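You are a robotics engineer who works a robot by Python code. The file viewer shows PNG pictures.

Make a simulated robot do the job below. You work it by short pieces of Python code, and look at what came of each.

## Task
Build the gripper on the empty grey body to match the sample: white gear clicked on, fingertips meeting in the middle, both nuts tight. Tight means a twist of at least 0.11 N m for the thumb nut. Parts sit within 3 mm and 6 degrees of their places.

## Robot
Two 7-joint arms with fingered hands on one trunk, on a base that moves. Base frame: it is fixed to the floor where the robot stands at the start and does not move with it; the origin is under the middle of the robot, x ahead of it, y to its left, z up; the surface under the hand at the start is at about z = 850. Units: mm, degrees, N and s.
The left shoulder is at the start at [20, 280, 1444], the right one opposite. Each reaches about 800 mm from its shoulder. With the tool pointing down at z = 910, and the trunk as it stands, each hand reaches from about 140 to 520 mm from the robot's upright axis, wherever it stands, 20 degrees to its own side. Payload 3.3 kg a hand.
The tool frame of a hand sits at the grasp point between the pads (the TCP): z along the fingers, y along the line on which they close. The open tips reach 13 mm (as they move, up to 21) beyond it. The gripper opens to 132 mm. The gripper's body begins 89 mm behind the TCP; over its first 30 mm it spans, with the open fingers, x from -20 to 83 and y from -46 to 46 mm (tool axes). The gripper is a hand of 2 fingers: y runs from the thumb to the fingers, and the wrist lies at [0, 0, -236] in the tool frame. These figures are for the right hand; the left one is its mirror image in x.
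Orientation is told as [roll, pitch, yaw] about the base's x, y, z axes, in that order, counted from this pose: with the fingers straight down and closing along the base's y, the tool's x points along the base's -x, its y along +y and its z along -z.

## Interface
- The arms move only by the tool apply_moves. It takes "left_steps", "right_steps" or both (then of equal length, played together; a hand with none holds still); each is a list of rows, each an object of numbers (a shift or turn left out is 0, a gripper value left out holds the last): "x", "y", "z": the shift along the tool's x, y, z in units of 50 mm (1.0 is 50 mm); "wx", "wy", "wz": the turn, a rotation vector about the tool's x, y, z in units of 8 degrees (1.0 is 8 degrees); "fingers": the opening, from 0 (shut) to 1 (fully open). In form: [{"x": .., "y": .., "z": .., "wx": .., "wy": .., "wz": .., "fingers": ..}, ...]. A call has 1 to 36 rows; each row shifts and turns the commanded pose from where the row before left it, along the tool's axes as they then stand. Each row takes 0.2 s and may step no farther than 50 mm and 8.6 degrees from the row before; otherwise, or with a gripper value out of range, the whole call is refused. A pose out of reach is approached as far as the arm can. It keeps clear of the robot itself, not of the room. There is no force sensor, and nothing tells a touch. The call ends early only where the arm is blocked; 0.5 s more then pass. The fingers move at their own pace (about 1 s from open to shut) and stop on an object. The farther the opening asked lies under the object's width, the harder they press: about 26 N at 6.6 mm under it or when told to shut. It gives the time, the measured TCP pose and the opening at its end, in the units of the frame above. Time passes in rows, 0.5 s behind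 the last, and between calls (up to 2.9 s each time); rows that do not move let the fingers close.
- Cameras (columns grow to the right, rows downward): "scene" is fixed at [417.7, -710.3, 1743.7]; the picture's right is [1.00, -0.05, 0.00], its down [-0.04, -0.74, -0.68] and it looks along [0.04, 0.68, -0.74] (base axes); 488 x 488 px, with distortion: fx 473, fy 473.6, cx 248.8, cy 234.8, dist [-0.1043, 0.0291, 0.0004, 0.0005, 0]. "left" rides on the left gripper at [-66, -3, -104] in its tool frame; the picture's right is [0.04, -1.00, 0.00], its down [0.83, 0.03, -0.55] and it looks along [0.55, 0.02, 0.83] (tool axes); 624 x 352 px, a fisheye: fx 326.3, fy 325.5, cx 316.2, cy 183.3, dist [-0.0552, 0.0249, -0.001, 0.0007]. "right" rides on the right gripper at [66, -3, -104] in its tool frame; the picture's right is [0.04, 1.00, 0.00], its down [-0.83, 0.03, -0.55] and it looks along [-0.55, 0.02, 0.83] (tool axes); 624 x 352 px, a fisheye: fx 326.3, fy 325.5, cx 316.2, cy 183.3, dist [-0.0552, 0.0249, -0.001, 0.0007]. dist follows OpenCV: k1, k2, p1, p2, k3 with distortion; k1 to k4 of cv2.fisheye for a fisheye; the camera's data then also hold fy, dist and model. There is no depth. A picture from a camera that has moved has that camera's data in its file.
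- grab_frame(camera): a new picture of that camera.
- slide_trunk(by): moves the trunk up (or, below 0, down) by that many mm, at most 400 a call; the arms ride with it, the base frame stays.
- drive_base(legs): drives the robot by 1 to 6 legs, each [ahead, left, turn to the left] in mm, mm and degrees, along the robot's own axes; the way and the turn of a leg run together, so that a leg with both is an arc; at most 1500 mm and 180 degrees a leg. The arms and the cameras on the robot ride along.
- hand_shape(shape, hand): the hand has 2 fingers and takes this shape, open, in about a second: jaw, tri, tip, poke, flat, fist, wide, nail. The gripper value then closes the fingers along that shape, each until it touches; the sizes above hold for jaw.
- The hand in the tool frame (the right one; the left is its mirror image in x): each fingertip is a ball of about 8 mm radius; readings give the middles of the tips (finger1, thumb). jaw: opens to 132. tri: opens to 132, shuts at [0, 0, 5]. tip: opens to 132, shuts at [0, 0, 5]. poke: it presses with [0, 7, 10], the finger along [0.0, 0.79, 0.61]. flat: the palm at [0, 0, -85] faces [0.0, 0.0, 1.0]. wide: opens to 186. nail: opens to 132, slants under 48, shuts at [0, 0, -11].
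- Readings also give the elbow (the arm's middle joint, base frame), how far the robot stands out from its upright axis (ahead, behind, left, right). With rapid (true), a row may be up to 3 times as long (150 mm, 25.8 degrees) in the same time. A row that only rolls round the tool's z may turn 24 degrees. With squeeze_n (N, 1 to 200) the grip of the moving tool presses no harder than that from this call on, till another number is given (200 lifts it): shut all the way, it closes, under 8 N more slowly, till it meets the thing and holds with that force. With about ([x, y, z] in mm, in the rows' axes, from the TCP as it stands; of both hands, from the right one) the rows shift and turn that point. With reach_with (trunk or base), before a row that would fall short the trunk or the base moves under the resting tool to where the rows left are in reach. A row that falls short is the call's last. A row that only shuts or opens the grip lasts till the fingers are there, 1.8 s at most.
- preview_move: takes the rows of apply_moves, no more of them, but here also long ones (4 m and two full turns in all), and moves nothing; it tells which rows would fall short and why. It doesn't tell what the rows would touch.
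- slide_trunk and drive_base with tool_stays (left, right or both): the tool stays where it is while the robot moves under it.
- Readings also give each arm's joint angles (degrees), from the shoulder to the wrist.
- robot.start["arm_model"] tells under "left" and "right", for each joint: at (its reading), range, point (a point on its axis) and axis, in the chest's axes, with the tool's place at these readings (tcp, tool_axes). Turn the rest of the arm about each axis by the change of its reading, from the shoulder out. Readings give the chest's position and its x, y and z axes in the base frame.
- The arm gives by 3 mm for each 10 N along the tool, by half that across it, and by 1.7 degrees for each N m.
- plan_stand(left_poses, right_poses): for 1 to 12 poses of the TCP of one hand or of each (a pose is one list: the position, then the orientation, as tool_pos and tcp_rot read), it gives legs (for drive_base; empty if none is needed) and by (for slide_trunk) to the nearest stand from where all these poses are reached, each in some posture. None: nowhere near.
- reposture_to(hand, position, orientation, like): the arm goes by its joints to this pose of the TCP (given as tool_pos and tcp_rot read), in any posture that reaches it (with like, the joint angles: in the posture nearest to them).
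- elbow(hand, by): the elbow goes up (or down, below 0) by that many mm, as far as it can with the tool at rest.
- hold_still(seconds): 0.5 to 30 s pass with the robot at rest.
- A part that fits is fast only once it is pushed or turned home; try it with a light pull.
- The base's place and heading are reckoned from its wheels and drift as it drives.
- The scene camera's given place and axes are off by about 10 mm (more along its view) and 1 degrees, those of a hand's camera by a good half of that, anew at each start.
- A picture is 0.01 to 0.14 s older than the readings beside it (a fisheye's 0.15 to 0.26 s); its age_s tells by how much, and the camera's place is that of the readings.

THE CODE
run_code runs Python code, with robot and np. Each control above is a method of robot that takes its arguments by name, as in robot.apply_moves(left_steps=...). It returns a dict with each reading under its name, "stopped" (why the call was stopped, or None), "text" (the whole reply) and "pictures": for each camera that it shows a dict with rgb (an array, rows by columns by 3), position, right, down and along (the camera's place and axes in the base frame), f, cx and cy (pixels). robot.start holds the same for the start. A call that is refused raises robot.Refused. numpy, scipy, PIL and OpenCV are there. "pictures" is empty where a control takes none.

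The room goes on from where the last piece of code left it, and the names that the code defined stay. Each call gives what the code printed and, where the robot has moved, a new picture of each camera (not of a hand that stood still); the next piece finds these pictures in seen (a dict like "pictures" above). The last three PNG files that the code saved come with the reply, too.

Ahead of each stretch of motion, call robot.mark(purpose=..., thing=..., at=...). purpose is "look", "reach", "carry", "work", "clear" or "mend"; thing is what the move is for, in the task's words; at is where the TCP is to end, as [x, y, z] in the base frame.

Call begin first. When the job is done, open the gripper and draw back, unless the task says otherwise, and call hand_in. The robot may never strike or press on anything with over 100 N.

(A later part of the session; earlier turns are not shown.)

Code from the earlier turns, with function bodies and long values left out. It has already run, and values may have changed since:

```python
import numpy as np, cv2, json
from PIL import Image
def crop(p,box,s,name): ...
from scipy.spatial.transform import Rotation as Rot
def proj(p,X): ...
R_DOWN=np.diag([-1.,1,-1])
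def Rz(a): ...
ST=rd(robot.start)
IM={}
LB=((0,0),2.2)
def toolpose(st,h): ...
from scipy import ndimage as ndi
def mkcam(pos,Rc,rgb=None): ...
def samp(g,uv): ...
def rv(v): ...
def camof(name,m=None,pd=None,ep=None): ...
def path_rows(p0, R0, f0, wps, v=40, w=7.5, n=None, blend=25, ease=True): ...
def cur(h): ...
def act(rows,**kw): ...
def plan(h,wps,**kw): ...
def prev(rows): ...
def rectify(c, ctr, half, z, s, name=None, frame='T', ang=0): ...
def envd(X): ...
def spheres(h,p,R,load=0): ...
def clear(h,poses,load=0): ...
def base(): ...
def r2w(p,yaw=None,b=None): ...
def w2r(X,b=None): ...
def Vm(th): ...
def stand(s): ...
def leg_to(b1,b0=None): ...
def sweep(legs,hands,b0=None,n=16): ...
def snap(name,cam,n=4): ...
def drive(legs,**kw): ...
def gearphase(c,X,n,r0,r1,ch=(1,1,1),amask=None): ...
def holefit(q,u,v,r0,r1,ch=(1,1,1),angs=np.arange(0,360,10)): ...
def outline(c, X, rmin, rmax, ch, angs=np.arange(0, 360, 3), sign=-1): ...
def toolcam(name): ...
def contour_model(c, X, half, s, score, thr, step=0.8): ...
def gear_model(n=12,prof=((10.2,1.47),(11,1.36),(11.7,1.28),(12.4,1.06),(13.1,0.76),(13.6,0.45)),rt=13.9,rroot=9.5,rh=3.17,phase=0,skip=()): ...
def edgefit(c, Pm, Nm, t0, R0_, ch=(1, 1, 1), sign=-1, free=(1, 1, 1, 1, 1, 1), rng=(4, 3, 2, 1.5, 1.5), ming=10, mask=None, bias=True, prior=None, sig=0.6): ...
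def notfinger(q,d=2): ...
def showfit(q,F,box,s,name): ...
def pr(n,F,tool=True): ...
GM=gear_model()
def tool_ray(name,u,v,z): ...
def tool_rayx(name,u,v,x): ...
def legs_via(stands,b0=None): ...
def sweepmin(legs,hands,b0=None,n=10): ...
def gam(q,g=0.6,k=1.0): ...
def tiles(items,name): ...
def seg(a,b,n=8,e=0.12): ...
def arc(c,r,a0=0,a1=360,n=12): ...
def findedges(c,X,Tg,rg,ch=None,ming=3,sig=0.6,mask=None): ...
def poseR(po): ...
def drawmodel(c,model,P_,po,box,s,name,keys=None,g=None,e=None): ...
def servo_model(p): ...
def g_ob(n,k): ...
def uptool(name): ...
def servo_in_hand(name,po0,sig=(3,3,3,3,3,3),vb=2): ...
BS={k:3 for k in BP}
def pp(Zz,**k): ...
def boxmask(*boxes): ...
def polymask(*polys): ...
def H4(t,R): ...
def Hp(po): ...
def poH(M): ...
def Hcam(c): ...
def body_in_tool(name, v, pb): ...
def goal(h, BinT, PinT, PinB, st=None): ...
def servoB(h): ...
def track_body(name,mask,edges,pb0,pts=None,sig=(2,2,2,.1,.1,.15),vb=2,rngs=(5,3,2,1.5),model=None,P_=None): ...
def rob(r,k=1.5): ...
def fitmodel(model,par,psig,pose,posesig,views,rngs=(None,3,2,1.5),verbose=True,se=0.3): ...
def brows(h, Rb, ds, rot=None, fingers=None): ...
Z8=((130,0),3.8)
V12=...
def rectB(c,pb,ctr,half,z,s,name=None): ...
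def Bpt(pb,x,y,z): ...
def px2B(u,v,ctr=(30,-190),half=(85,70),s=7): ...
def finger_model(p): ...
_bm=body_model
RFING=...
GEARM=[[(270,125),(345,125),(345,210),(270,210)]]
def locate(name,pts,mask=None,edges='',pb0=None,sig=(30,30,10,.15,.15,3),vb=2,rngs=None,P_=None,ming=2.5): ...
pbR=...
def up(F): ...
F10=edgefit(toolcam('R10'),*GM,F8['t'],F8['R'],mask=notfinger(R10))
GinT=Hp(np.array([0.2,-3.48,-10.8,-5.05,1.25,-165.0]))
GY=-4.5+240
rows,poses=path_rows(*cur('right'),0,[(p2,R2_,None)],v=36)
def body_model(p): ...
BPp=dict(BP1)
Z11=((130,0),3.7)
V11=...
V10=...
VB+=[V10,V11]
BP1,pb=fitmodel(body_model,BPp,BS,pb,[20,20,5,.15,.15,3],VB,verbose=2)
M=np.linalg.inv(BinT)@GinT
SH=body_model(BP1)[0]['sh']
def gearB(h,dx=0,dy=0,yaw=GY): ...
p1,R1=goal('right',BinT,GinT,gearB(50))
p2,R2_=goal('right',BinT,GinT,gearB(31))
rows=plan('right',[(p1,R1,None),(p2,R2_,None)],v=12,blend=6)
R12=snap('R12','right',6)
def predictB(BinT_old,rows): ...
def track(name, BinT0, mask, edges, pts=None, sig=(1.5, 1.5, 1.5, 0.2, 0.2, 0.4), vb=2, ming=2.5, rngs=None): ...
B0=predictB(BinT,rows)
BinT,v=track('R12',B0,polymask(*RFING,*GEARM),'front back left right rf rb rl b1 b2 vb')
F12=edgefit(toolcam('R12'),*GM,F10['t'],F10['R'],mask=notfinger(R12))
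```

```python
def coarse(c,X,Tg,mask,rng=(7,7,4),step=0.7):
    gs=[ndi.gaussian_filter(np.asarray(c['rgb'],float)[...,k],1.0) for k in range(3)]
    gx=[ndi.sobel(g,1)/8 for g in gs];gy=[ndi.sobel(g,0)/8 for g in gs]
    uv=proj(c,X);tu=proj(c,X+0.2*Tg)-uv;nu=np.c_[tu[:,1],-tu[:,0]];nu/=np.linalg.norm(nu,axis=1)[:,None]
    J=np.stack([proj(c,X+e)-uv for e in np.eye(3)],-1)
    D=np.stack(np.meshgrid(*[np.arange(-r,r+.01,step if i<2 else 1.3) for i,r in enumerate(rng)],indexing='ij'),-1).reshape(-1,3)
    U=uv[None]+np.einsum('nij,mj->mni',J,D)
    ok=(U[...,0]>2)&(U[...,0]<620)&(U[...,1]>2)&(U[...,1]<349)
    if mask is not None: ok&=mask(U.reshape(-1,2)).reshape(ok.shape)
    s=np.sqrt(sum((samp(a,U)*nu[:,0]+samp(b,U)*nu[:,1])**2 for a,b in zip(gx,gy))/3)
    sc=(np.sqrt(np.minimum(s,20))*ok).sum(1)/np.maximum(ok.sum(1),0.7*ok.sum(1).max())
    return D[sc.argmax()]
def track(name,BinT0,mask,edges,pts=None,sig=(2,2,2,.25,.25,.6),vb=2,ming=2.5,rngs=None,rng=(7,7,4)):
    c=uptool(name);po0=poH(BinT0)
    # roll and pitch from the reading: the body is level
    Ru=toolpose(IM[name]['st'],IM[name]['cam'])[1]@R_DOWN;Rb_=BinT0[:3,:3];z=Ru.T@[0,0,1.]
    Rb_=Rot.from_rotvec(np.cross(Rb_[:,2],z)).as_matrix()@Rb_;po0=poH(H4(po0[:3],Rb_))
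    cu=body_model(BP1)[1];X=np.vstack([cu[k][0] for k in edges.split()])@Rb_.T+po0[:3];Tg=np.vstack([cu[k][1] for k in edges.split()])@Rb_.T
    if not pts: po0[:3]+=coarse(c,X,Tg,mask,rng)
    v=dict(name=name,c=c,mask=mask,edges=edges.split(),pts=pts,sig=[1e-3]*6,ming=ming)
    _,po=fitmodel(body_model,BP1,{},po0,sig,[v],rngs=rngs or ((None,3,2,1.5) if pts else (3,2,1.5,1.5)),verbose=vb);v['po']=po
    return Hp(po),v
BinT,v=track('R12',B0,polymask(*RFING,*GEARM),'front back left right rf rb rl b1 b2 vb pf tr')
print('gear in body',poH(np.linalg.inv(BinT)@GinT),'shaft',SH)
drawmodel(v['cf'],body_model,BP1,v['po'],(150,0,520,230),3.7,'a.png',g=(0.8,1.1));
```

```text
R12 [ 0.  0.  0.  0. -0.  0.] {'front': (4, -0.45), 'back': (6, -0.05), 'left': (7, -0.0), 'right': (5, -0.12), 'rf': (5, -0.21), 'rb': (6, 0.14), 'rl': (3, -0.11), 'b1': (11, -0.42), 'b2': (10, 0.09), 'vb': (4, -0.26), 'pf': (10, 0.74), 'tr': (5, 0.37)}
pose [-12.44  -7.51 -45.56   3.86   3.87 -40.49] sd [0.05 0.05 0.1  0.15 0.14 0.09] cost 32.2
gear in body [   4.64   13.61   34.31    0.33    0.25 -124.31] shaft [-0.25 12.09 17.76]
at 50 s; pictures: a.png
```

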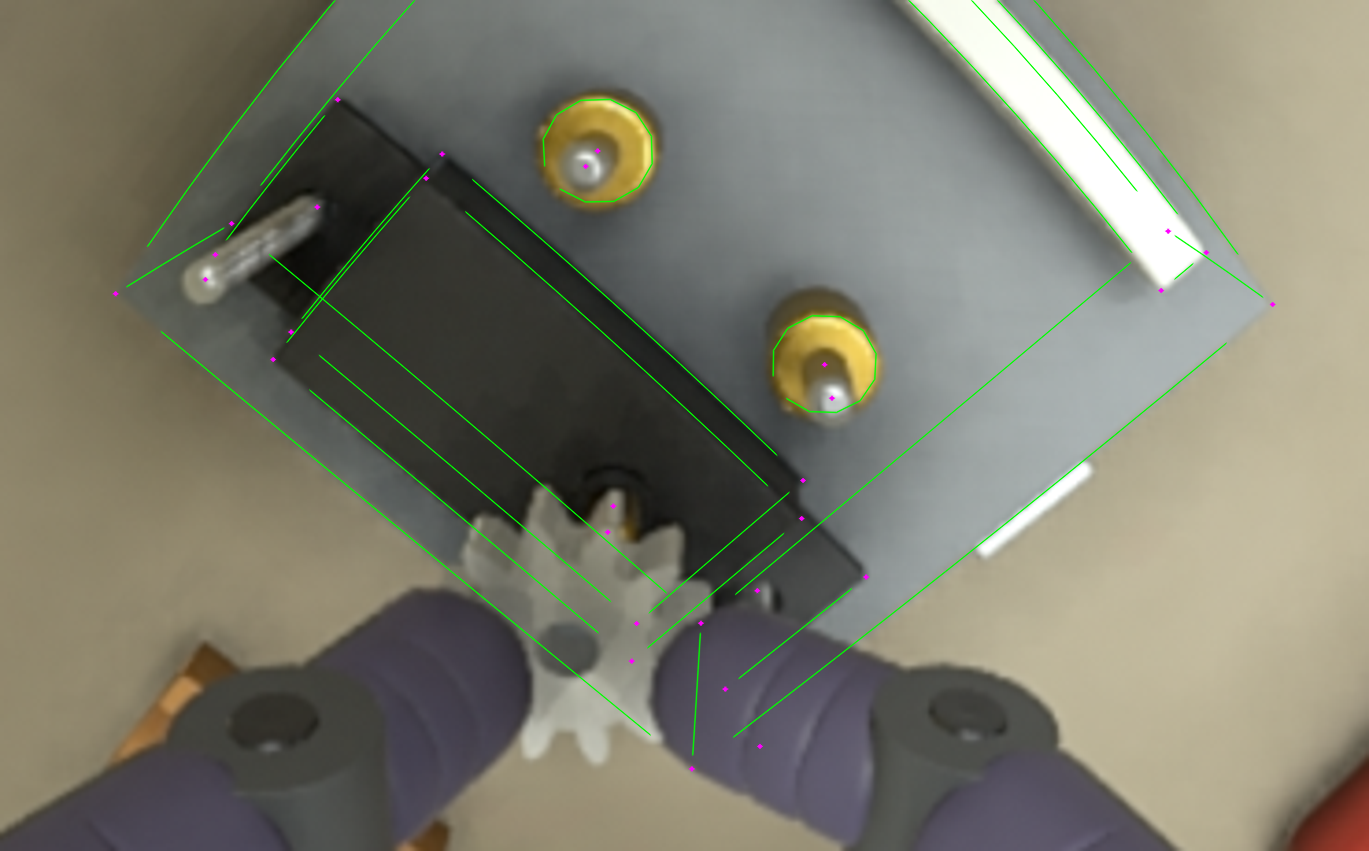

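```python
HIST=[]
def step(h,name,PinT,PinB,mask,edges,n=3,extra=None,**kw):
    global BinT
    p2,R2_=goal(h,BinT,PinT,PinB);q0=np.array(ST[h+'_joint angles']);pr0=cur(h)[0]
    rows=plan(h,[(p2,R2_,None)],n=n)+(extra or [])
    r=act({h:rows});snap(name,h,6);B0=predictB(BinT,rows)
    BinT,v=track(name,B0,mask,edges,**kw)
    a=poH(np.linalg.inv(BinT)@PinT);b=poH(np.linalg.inv(B0)@PinT);HIST.append((name,a-b,np.array(ST[h+'_joint angles'])-q0))
    print('part in body',a,'error',a-b,'dq',HIST[-1][2]);return v
RM=polymask(*RFING,*GEARM);RE='front back left right rf rb rl b1 b2 vb pf tr'
v=step('right','R13',GinT,gearB(30.5),RM,RE)
drawmodel(v['cf'],body_model,BP1,v['po'],(150,0,520,230),3.7,'a.png',g=(0.8,1.1));
```

```text
t 51.3 stopped None base [167.2, -372.5, 31.4] chest [173.3, -369.0, 1262.8]
right [599.4, -299.2, 928.2] [-5.2, 0.3, 61.8] w 15.3 tips [[-0.2, 12.7, 3.9], [0.2, -14.5, 3.7]] q [105.5, 8.6, -121.7, 92.5, -64.4, 10.3, 51.9] el [588.7, -471.9, 1325.2]
R13 [-0. -0.  0. -0. -0.  0.] {'front': (5, -0.51), 'back': (6, 0.1), 'left': (6, 0.05), 'right': (3, -0.09), 'rf': (6, 0.0), 'rb': (7, -0.1), 'rl': (3, -0.3), 'b1': (8, -0.14), 'b2': (9, 0.29), 'vb': (4, -0.45), 'pf': (9, 0.8), 'tr': (4, 0.52)}
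pose [ -8.1  -10.6  -40.01   3.89   3.51 -40.58] sd [0.06 0.05 0.1  0.14 0.14 0.09] cost 33.2
part in body [  -0.11   12.77   28.46    0.04    0.02 -124.25] error [ 0.14  0.67 -2.04  0.04  0.02  0.25] dq [-0.5  0.   0.   0.1 -0.1  0.1  0. ]
at 51 s; pictures: scene, right, a.png
```

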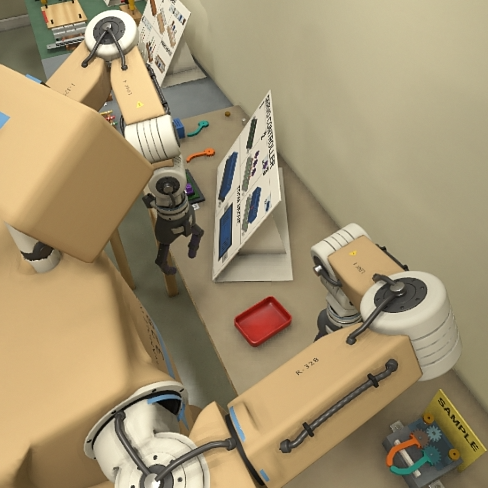

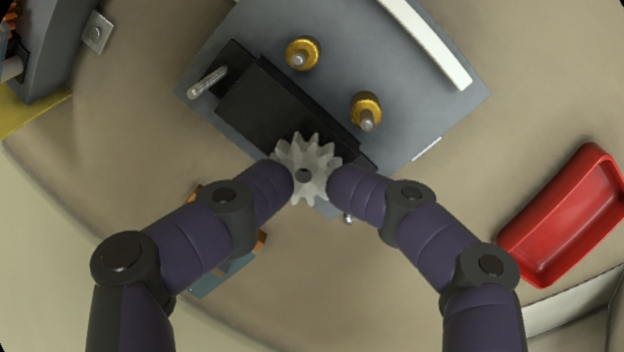

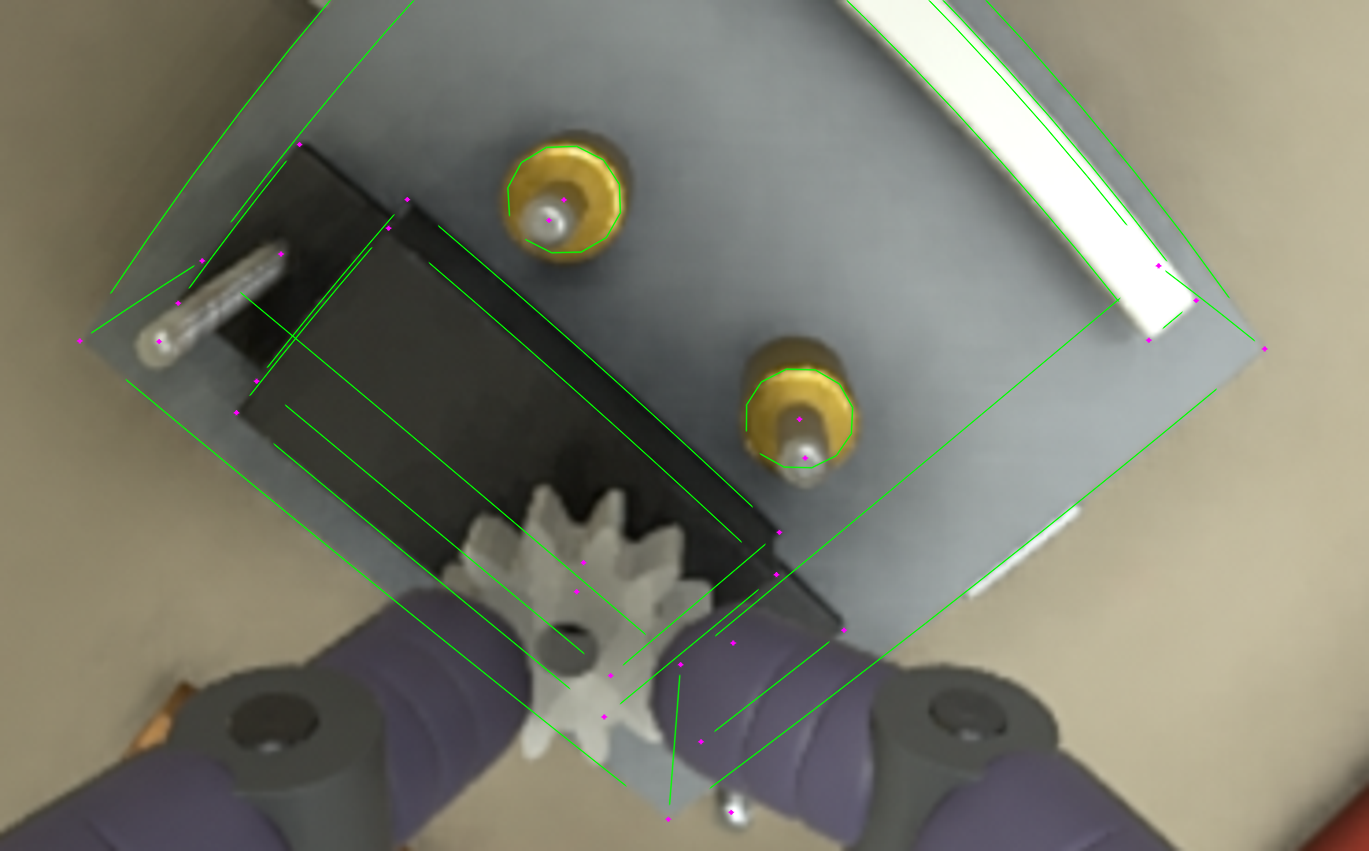

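```python
robot.mark(purpose='work',thing='white gear',at=[600,-299,917])
Rb=poseR(pbR)
rows=brows('right',Rb,[(-0.1,-0.55,-0.3),(0,0,-1.5),(0,0,-2),(0,0,-2)])
r=act({'right':rows})
def after(h,name,rows,mask,edges,**kw):
    global BinT
    snap(name,h,6);B0=predictB(BinT,rows);BinT,v=track(name,B0,mask,edges,**kw);return v,B0
v,B0=after('right','R14',rows,RM,RE,vb=1)
F=edgefit(toolcam('R14'),*GM,F10['t'],F10['R'],mask=notfinger(IM['R14']),ming=6);pr('R14',F)
print('pred',poH(np.linalg.inv(B0)@GinT),'\nrigid',poH(np.linalg.inv(BinT)@GinT),'\nseen',poH(np.linalg.inv(BinT)@up(F)))
crop(gam(IM['R14'],0.8,1.1),(220,70,420,240),6,'a.png');
```

```text
t 52.4 stopped None base [167.2, -372.5, 31.4] chest [173.4, -368.9, 1262.8]
right [599.6, -300.4, 923.2] [-5.2, 0.3, 61.8] w 15.4 tips [[-0.2, 12.7, 3.9], [0.2, -14.5, 3.7]] q [104.9, 8.6, -121.9, 92.6, -64.1, 9.6, 52.0] el [587.6, -467.5, 1318.0]
pose [ -7.04 -10.95 -35.79   3.98   3.23 -40.53] sd [0.05 0.05 0.09 0.14 0.13 0.09] cost 40.7
R14 t [-0.18 -3.64 10.88] eul [-4.75  1.71 14.92] sd [0.26 0.02 0.41 0.51 0.35 0.12] n 113 rms 0.29 bias 0.28
pred [  -0.19   12.25   22.65    0.04    0.02 -124.25] 
rigid [  -0.76   12.1    24.21   -0.14   -0.21 -124.32] 
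seen [  -0.66   11.96   24.14    0.17    0.25 -124.36]
at 52 s; pictures: scene, right, a.png
```

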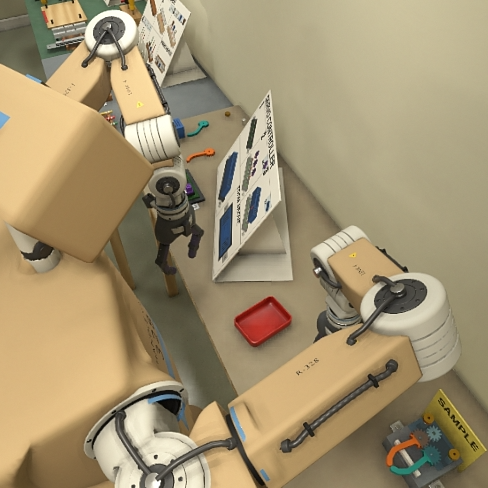

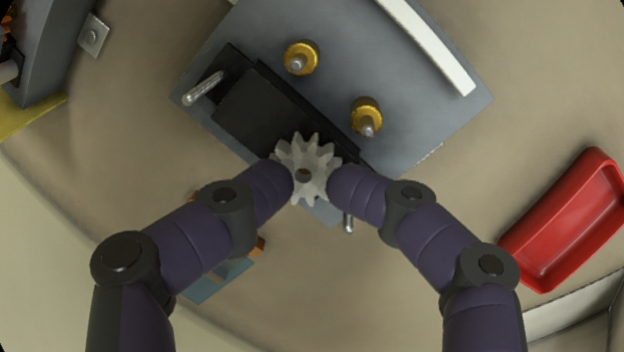

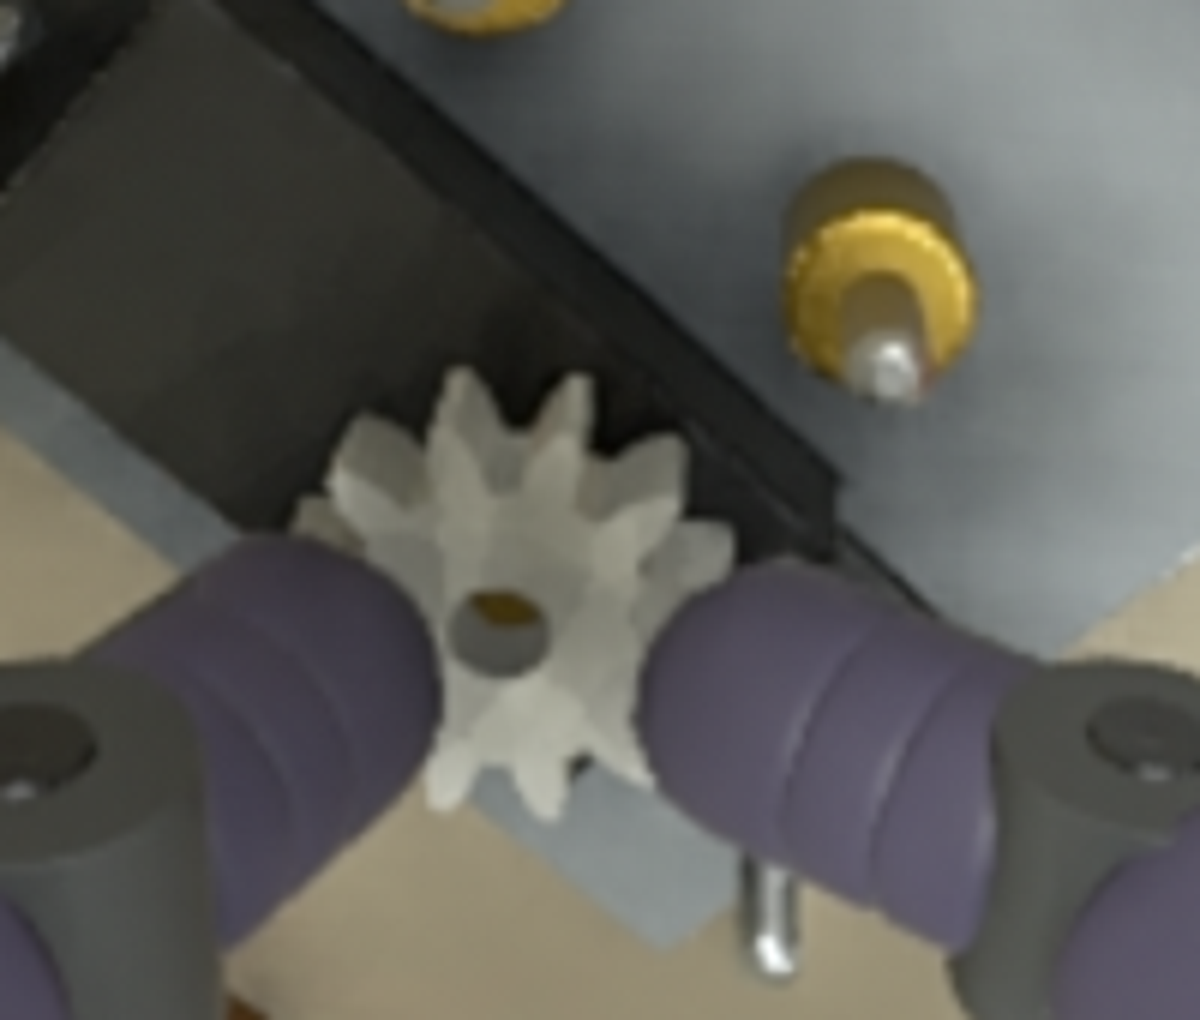

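```python
rows=brows('right',Rb,[(0.1,0,-2),(0.1,0,-2.5),(0,0,-2.5),(0,0,-2)])
r=act({'right':rows})
v,B0=after('right','R15',rows,RM,RE,vb=1,rng=(5,5,9))
F=edgefit(toolcam('R15'),*GM,F['t'],F['R'],mask=notfinger(IM['R15']),ming=6,rng=(6,4,3,2,1.5));pr('R15',F)
print('pred',poH(np.linalg.inv(B0)@GinT),'\nrigid',poH(np.linalg.inv(BinT)@GinT),'\nseen',poH(np.linalg.inv(BinT)@up(F)))
showfit(gam(IM['R15'],0.8,1.1),F,(220,70,420,240),6,'a.png');
```

```text
t 53.5 stopped None base [167.2, -372.5, 31.4] chest [171.8, -368.0, 1264.1]
right [598.3, -300.4, 919.0] [-5.3, 0.2, 61.8] w 18.6 tips [[0.0, 11.2, 3.2], [0.8, -16.6, 4.5]] q [104.1, 8.4, -122.1, 91.8, -63.8, 9.2, 51.6] el [586.5, -468.8, 1319.8]
pose [ -6.96 -11.53 -30.89   4.06   3.36 -40.52] sd [0.06 0.05 0.09 0.14 0.12 0.08] cost 28.7
R15 t [-0.31 -4.25  9.89] eul [-5.26  1.15 15.04] sd [0.3  0.02 0.47 0.54 0.35 0.13] n 111 rms 0.30 bias 0.32
pred [  -0.55   12.13   15.21   -0.14   -0.21 -124.32] 
rigid [  -0.96   12.17   19.26    0.01   -0.2  -124.32] 
seen [  -0.43   11.72   20.23   -0.2    -0.3  -124.28]
at 54 s; pictures: scene, right, a.png
```

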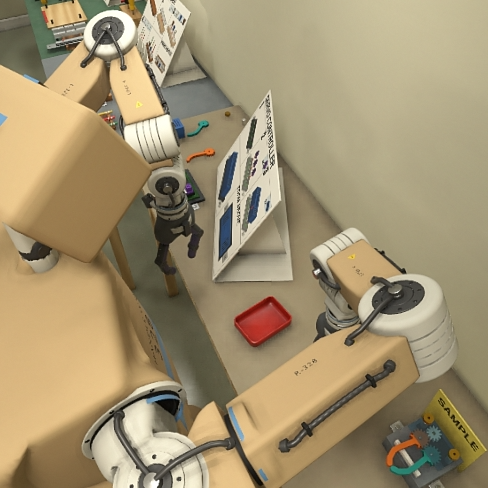

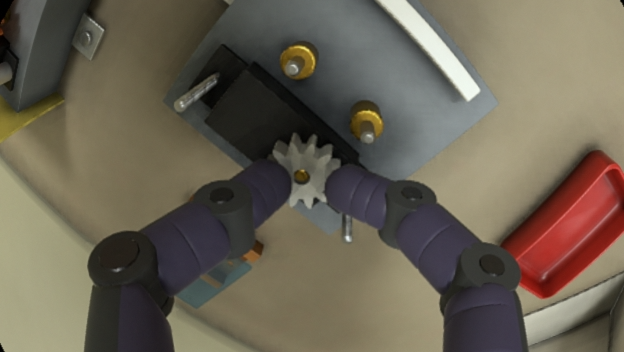

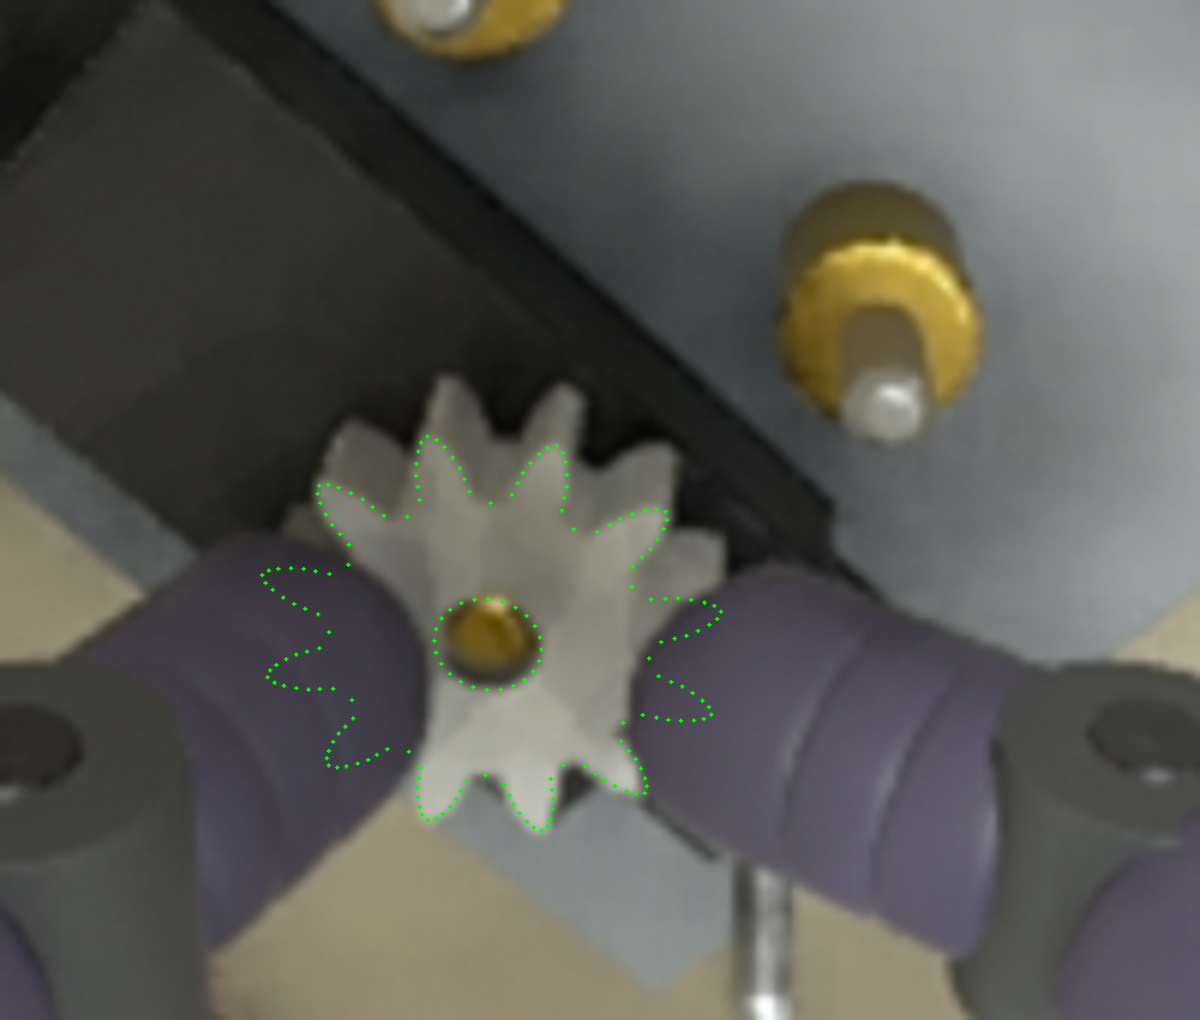

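```python
rows=brows('right',Rb,[(0,0,-2),(0,0,-2.5)])
r=act({'right':rows})
v,B0=after('right','R16',[{}],RM,RE,vb=1,rng=(5,5,5))
F=edgefit(toolcam('R16'),*GM,F['t'],F['R'],mask=notfinger(IM['R16']),ming=6,rng=(6,4,3,2,1.5));pr('R16',F)
print('rigid',poH(np.linalg.inv(BinT)@GinT),'\nseen',poH(np.linalg.inv(BinT)@up(F)))
tiles([(gam(IM['R15'],0.7,1.3),(262,120,352,220),7.5),(gam(IM['R16'],0.7,1.3),(262,120,352,220),7.5)],'a.png')
```

```text
t 54.1 stopped None base [167.2, -372.5, 31.4] chest [170.4, -369.5, 1263.4]
right [598.2, -300.2, 918.5] [-5.6, 0.1, 61.8] w 18.8 tips [[-0.3, 11.3, 2.4], [0.8, -16.6, 4.5]] q [103.9, 8.2, -122.2, 91.5, -63.9, 9.1, 51.5] el [584.2, -466.3, 1313.8]
pose [ -7.09 -11.98 -30.53   4.14   3.47 -40.61] sd [0.06 0.05 0.09 0.13 0.12 0.09] cost 29.6
R16 t [ 0.39 -4.64  8.43] eul [-5.    1.29 14.83] sd [0.32 0.03 0.5  0.57 0.4  0.13] n 106 rms 0.30 bias 0.18
rigid [  -1.2    12.6    18.84    0.15   -0.21 -124.21] 
seen [  -1.03   11.51   21.31    0.2    -0.16 -124.38]
at 54 s; pictures: scene, a.png
```

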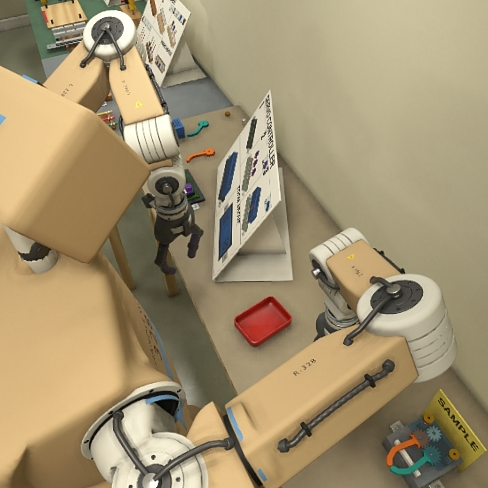

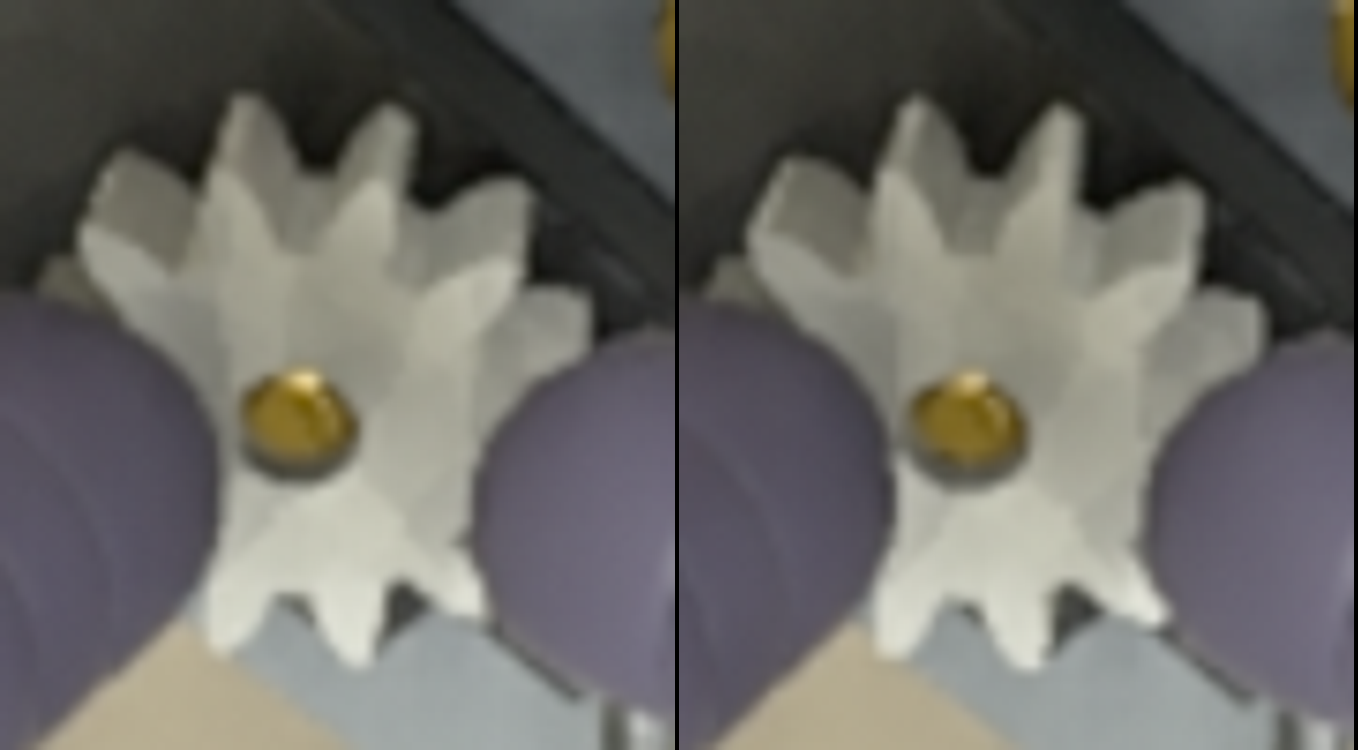

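```python
rows=brows('right',Rb,[(0,0,2.5),(0,0,3),(0,0,3),(0,0,2.5)])
r=act({'right':rows})
BinT=BinT@H4([0,0,-3],np.eye(3))
v,B0=after('right','R17',[{}],RM,'front back left right rf rb rl b1 b2',vb=1,rng=(5,5,9))
F=edgefit(toolcam('R17'),*GM,F10['t'],F10['R'],mask=notfinger(IM['R17']),ming=6,rng=(6,4,3,2,1.5));pr('R17',F)
print('rigid',poH(np.linalg.inv(BinT)@GinT),'\nseen',poH(np.linalg.inv(BinT)@up(F)))
drawmodel(v['cf'],body_model,BP1,v['po'],(160,20,420,250),4.5,'a.png',keys=['vb','vf','vr','tr','b1','b2','pf'],g=(0.7,1.2));
tiles([(gam(IM['R16'],0.7,1.3),(262,120,352,220),7.5),(gam(IM['R17'],0.7,1.3),(262,120,352,220),7.5)],'b.png')
```

```text
t 55.2 stopped None base [167.3, -372.4, 31.4] chest [172.3, -369.8, 1262.1]
right [598.5, -300.4, 919.5] [-5.2, 0.5, 61.8] w 17.0 tips [[0.7, 12.2, 3.1], [-0.1, -16.1, 3.5]] q [104.2, 8.4, -121.8, 92.0, -64.2, 9.3, 51.7] el [583.6, -469.1, 1315.4]
pose [ -6.97 -11.65 -30.62   4.25   3.22 -40.43] sd [0.06 0.05 0.1  0.14 0.12 0.09] cost 22.7
R17 t [-0.04 -4.36  9.45] eul [-4.9   1.13 14.8 ] sd [0.36 0.03 0.55 0.63 0.42 0.14] n 110 rms 0.34 bias 0.26
rigid [  -0.96   12.31   18.94    0.01   -0.43 -124.41] 
seen [  -0.59   11.64   20.36    0.17   -0.53 -124.62]
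at 55 s; pictures: scene, a.png, b.png
```

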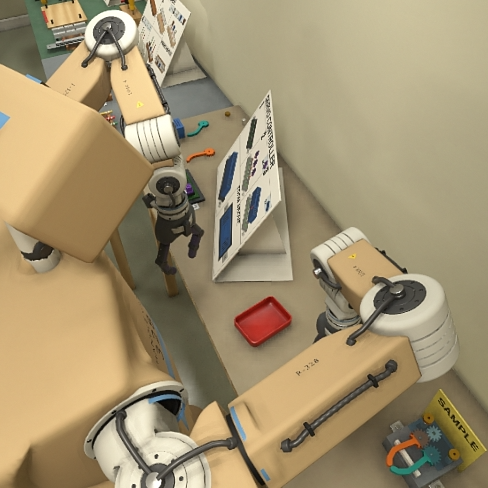

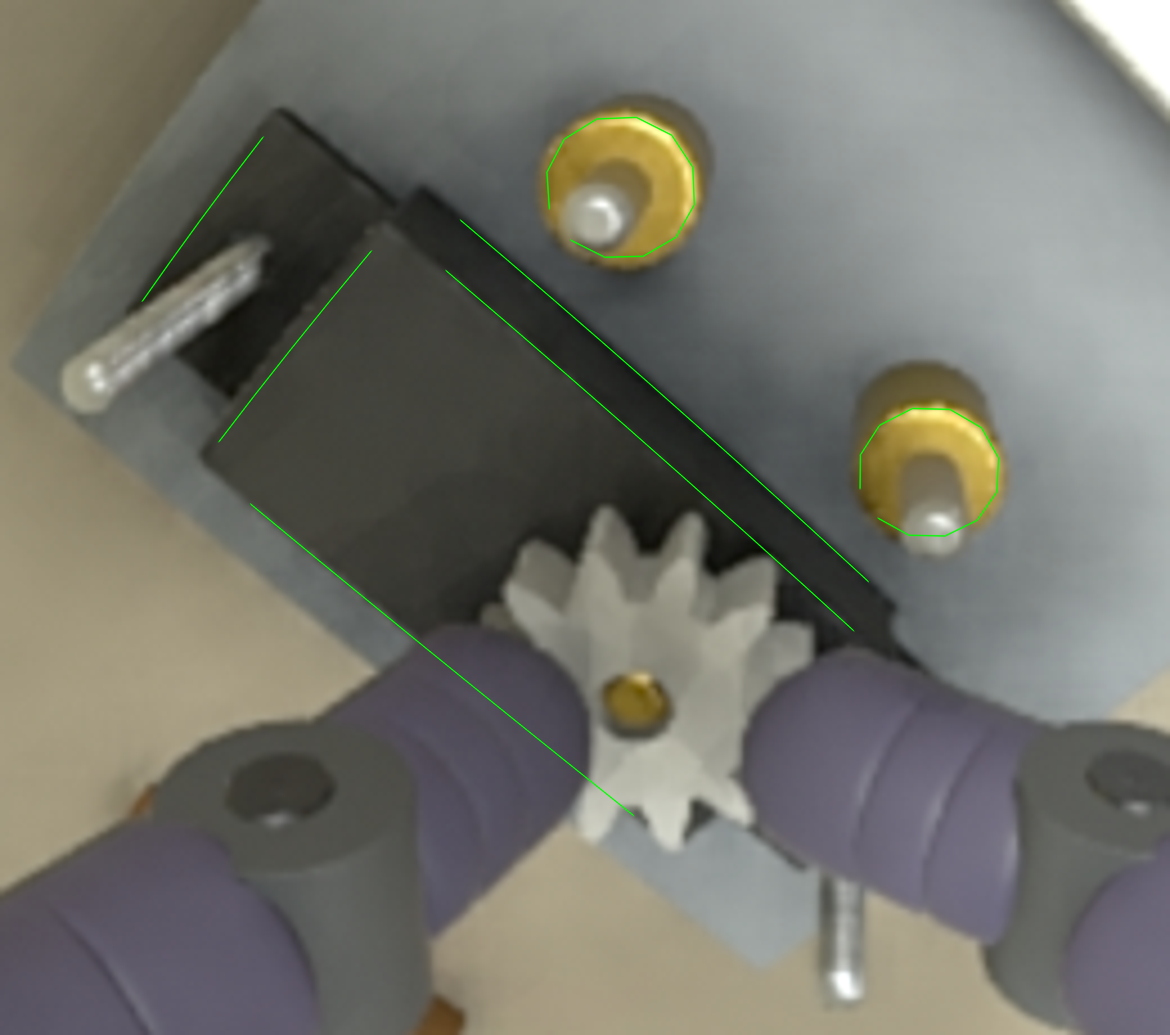

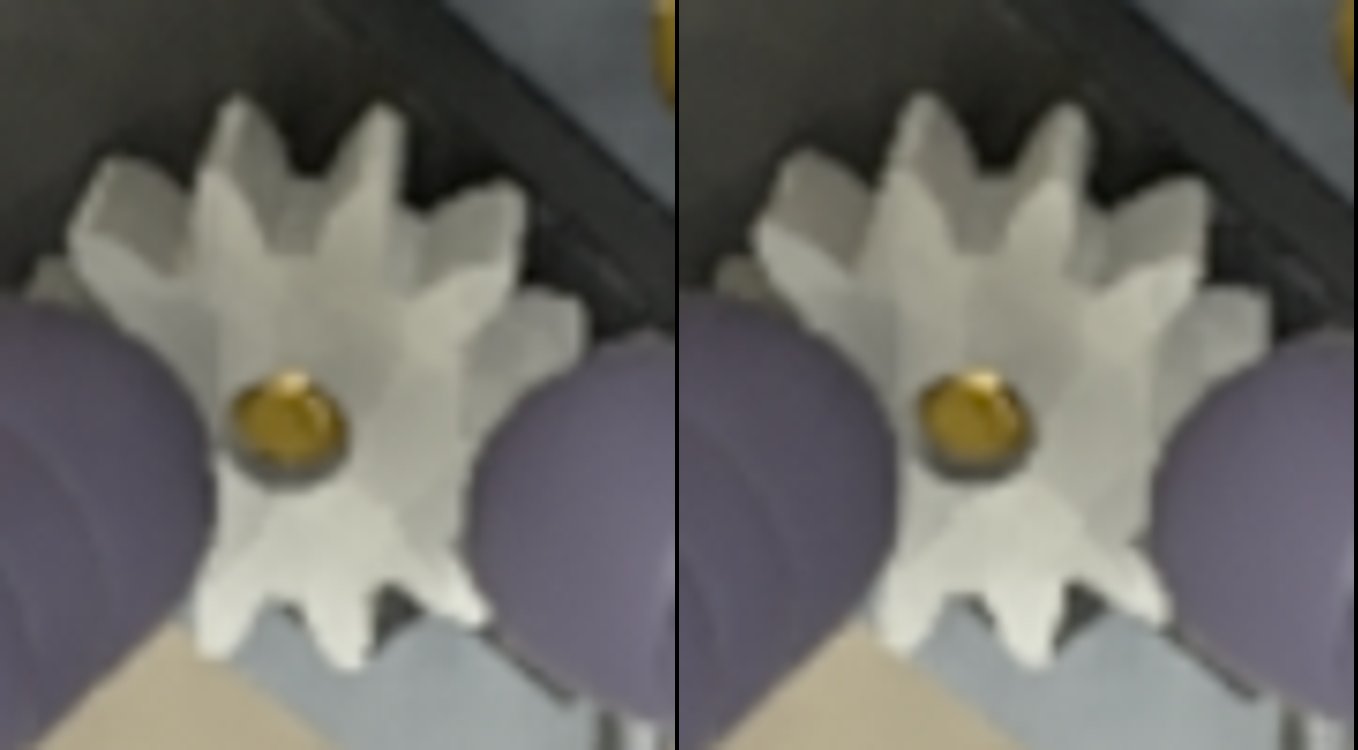

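```python
rows=brows('right',Rb,[(0,0,2),(0,0,2)])
r=act({'right':rows})
v,B0=after('right','R18',[{}],RM,'front back left right rf rb rl b1 b2',vb=1,rng=(5,5,9))
F=edgefit(toolcam('R18'),*GM,F10['t'],F10['R'],mask=notfinger(IM['R18']),ming=6,rng=(6,4,3,2,1.5));pr('R18',F)
print('rigid',poH(np.linalg.inv(BinT)@GinT),'\nseen',poH(np.linalg.inv(BinT)@up(F)))
drawmodel(v['cf'],body_model,BP1,v['po'],(160,20,420,250),4.5,'a.png',keys=['vb','vf','vr','tr','b1','b2','pf'],g=(0.7,1.2));
tiles([(gam(IM['R17'],0.7,1.3),(262,120,352,220),7.5),(gam(IM['R18'],0.7,1.3),(262,120,352,220),7.5)],'b.png')
```

```text
t 56.0 stopped None base [167.2, -372.5, 31.4] chest [172.4, -369.9, 1262.1]
right [600.4, -299.9, 923.4] [-5.3, 0.3, 61.9] w 16.3 tips [[-0.4, 11.4, 4.1], [-0.1, -16.1, 3.5]] q [104.6, 8.7, -121.6, 92.4, -64.5, 9.5, 51.8] el [587.6, -470.9, 1318.4]
pose [ -6.76 -10.62 -34.29   4.02   3.27 -40.38] sd [0.06 0.06 0.1  0.14 0.12 0.09] cost 30.8
R18 t [-0.12 -3.59 11.82] eul [-4.62  2.92 14.73] sd [0.28 0.02 0.44 0.65 0.4  0.15] n 112 rms 0.31 bias 0.24
rigid [  -0.67   11.57   22.74   -0.08   -0.21 -124.46] 
seen [  -0.59   11.37   21.74    0.36    1.47 -124.58]
at 56 s; pictures: scene, right, a.png, b.png
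```

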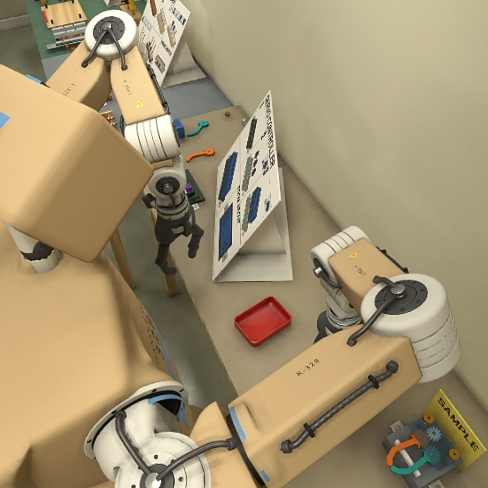

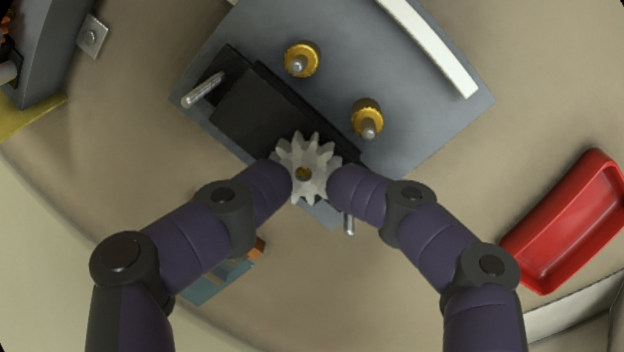

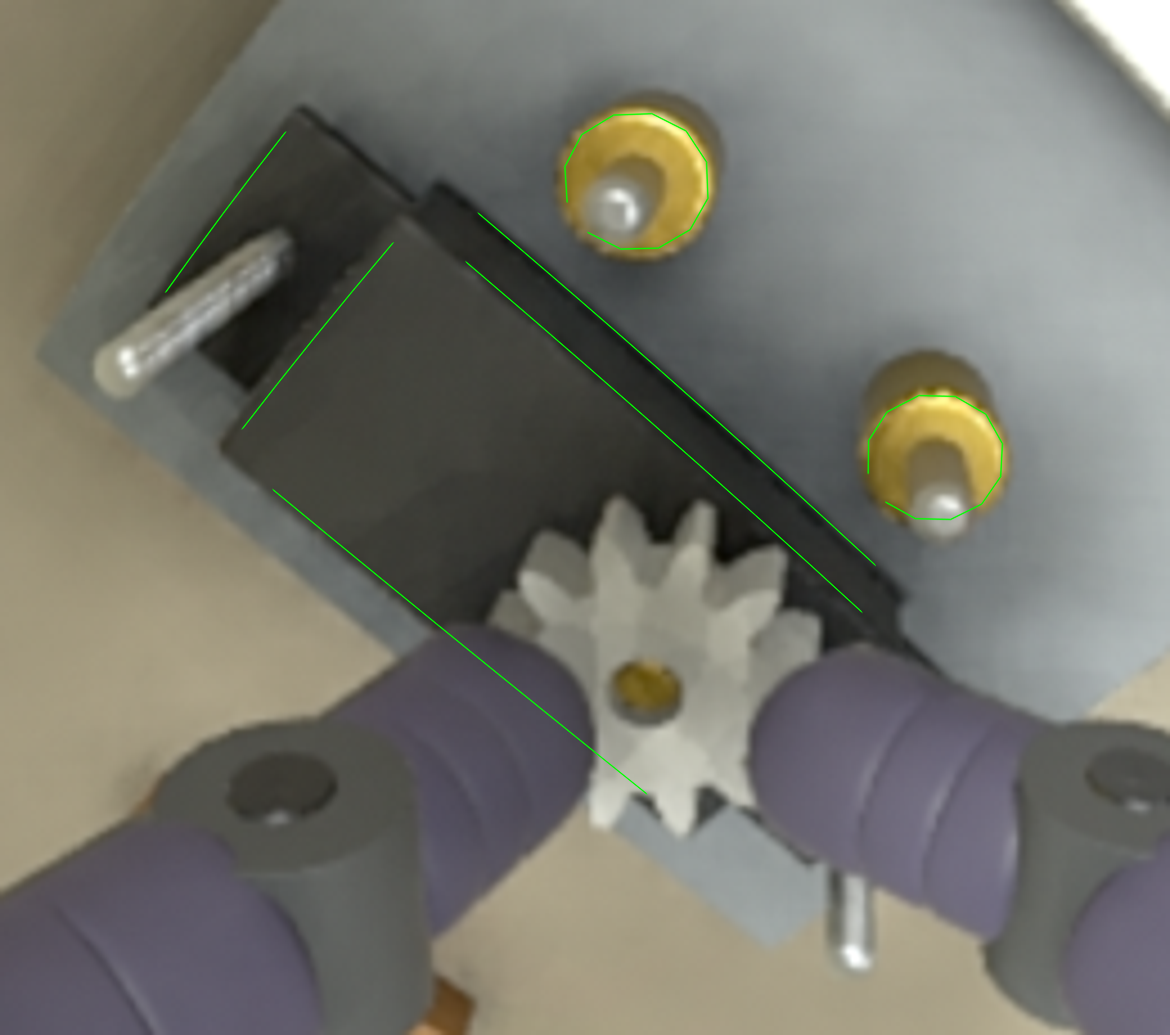

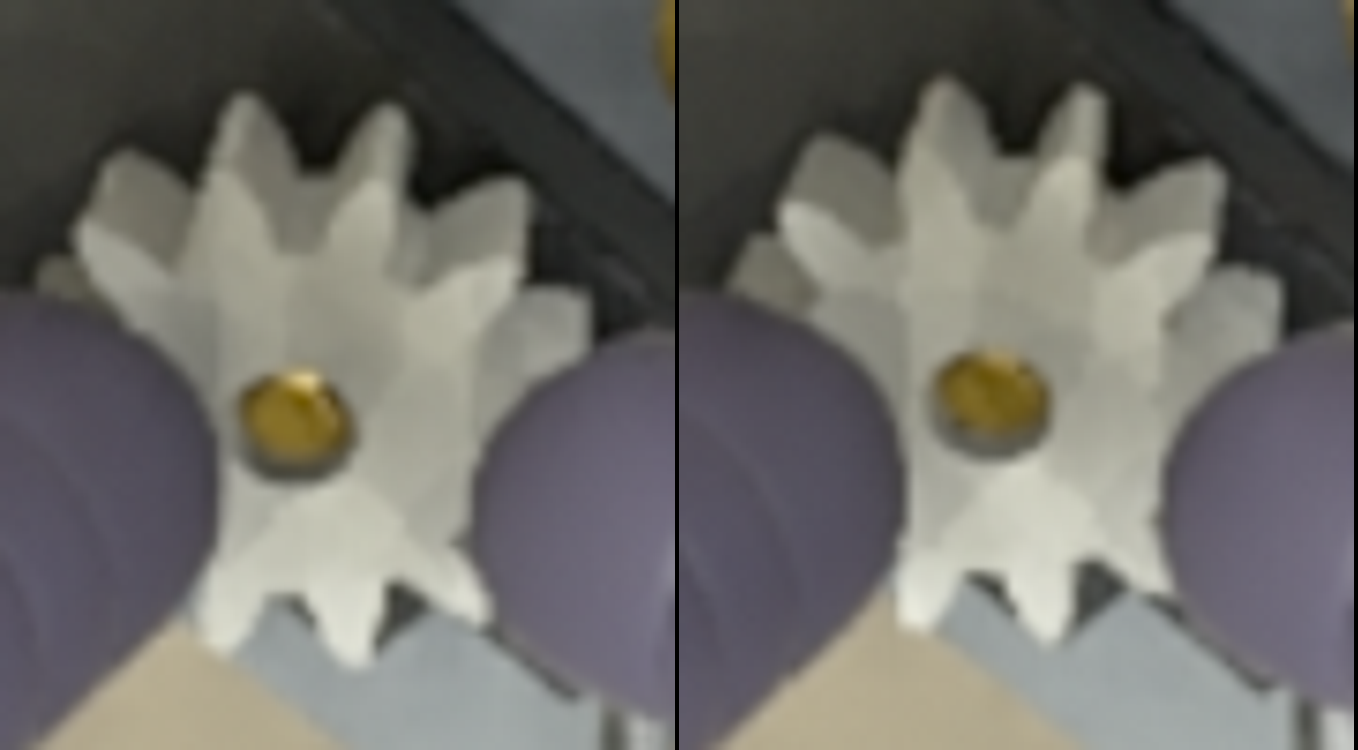

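```python
def camB(name,BinT_):
    c=uptool(name);M=np.linalg.inv(BinT_)@Hcam(c);return mkcam(M[:3,3],M[:3,:3],c['rgb'])
BT={}
for n in('R14','R15','R17','R18'):
    BT[n],_=track(n,BinT,RM,'front back left right rf rb rl b1 b2',vb=0,rng=(4,4,6))
ims=[rectify(gam(camB(n,BT[n]),0.6,1.3),(0,0,0),(24,52),10.5,9,frame='W') for n in('R17','R18')]
Image.fromarray(np.vstack(ims)).save('a.png')
for n in BT:
    v=dict(name=n,c=camB(n,BT[n]),mask=RM,edges='vb vf vr tr'.split(),sig=[1e-3]*6,ming=0.8)
    print(n);fitmodel(body_model,BP1,{},np.zeros(6),[.3,.3,3,2,.5,.3],[v],rngs=(3,2,1.5),verbose=2)
    q=IM[n];g=q['rgb'][...,0]-q['rgb'][...,2];m=np.zeros_like(g);m[165:188,290:315]=np.clip(g[165:188,290:315]-25,0,None)>15
    print('shaft blob',ndi.center_of_mass(m),m.sum())
```

```text
R14
R14 [-0.  0. -0.  0.  0.  0.] {'vb': (4, -0.05), 'vf': (6, 0.05), 'vr': (5, 0.32), 'tr': (4, -0.09)}
pose [ 0.05 -0.56  0.08  1.23  0.08  0.42] sd [0.23 0.1  0.5  0.55 0.39 0.22] cost 6.2
scipy/ndimage/_measurements.py:1550: RuntimeWarning: invalid value encountered in scalar divide
  results = [sum_labels(input * grids[dir].astype(float), labels, index) / normalizer
shaft blob (np.float64(nan), np.float64(nan)) 0.0
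R15
R15 [ 0.  0. -0.  0. -0.  0.] {'vb': (3, 0.06), 'vf': (4, -0.08), 'vr': (5, 0.27), 'tr': (5, 0.05)}
pose [-0.02 -0.83  0.63  1.88  0.18  0.24] sd [0.24 0.1  0.54 0.58 0.4  0.24] cost 8.2
shaft blob (np.float64(174.67961165048544), np.float64(301.2621359223301)) 103.0
R17
R17 [ 0.  0. -0.  0. -0.  0.] {'vb': (3, 0.02), 'vf': (4, -0.11), 'vr': (5, 0.3), 'tr': (5, -0.06)}
pose [-0.03 -0.78  0.52  1.57  0.16  0.23] sd [0.24 0.1  0.54 0.56 0.4  0.24] cost 6.8
shaft blob (np.float64(174.66), np.float64(300.9)) 100.0
R18
R18 [ 0.  0. -0.  0. -0.  0.] {'vb': (4, 0.12), 'vf': (6, -0.07), 'vr': (5, 0.31), 'tr': (5, 0.01)}
pose [-0.03 -0.72  1.77  2.8   0.06  0.06] sd [0.23 0.09 0.48 0.5  0.39 0.21] cost 7.8
shaft blob (np.float64(171.6629213483146), np.float64(303.438202247191)) 89.0
at 56 s; pictures: a.png
```

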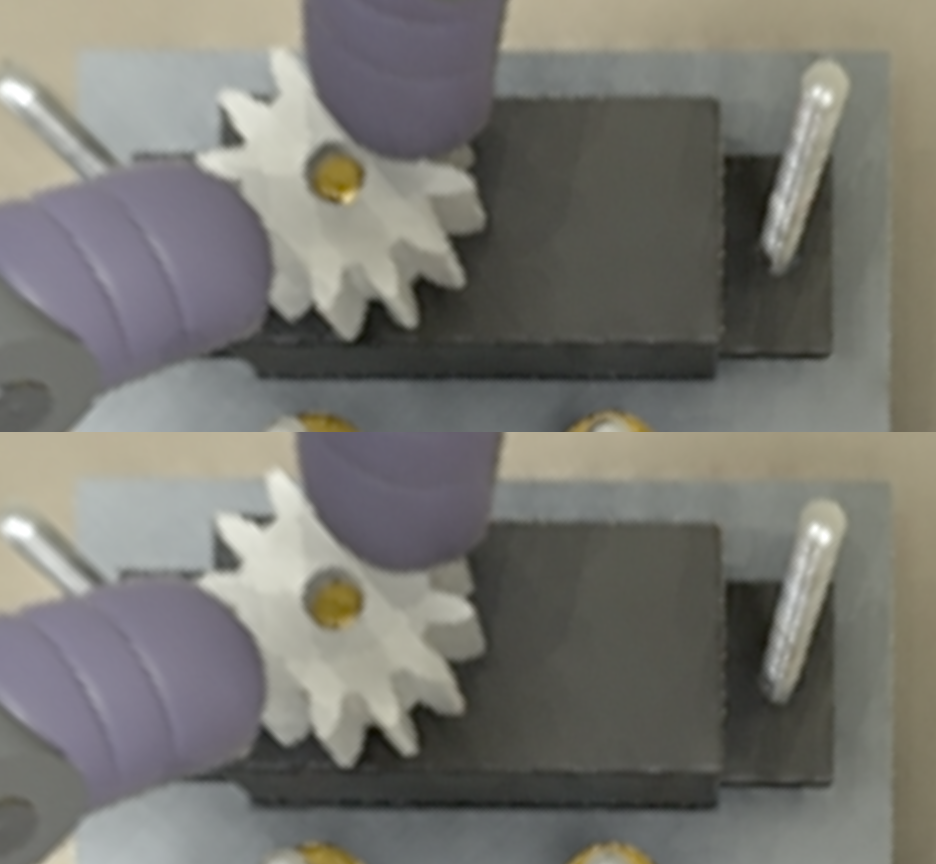

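```python
tiles([(gam(IM['R11'],0.7,1.3),(0,0,75,95),9),(gam(IM['R10'],0.7,1.3),(25,205,105,285),8)],'a.png')
tiles([(gam(IM['L12'],0.7,1.3),(360,275,450,352),9)],'b.png')
```

```text
at 56 s; pictures: a.png, b.png
```

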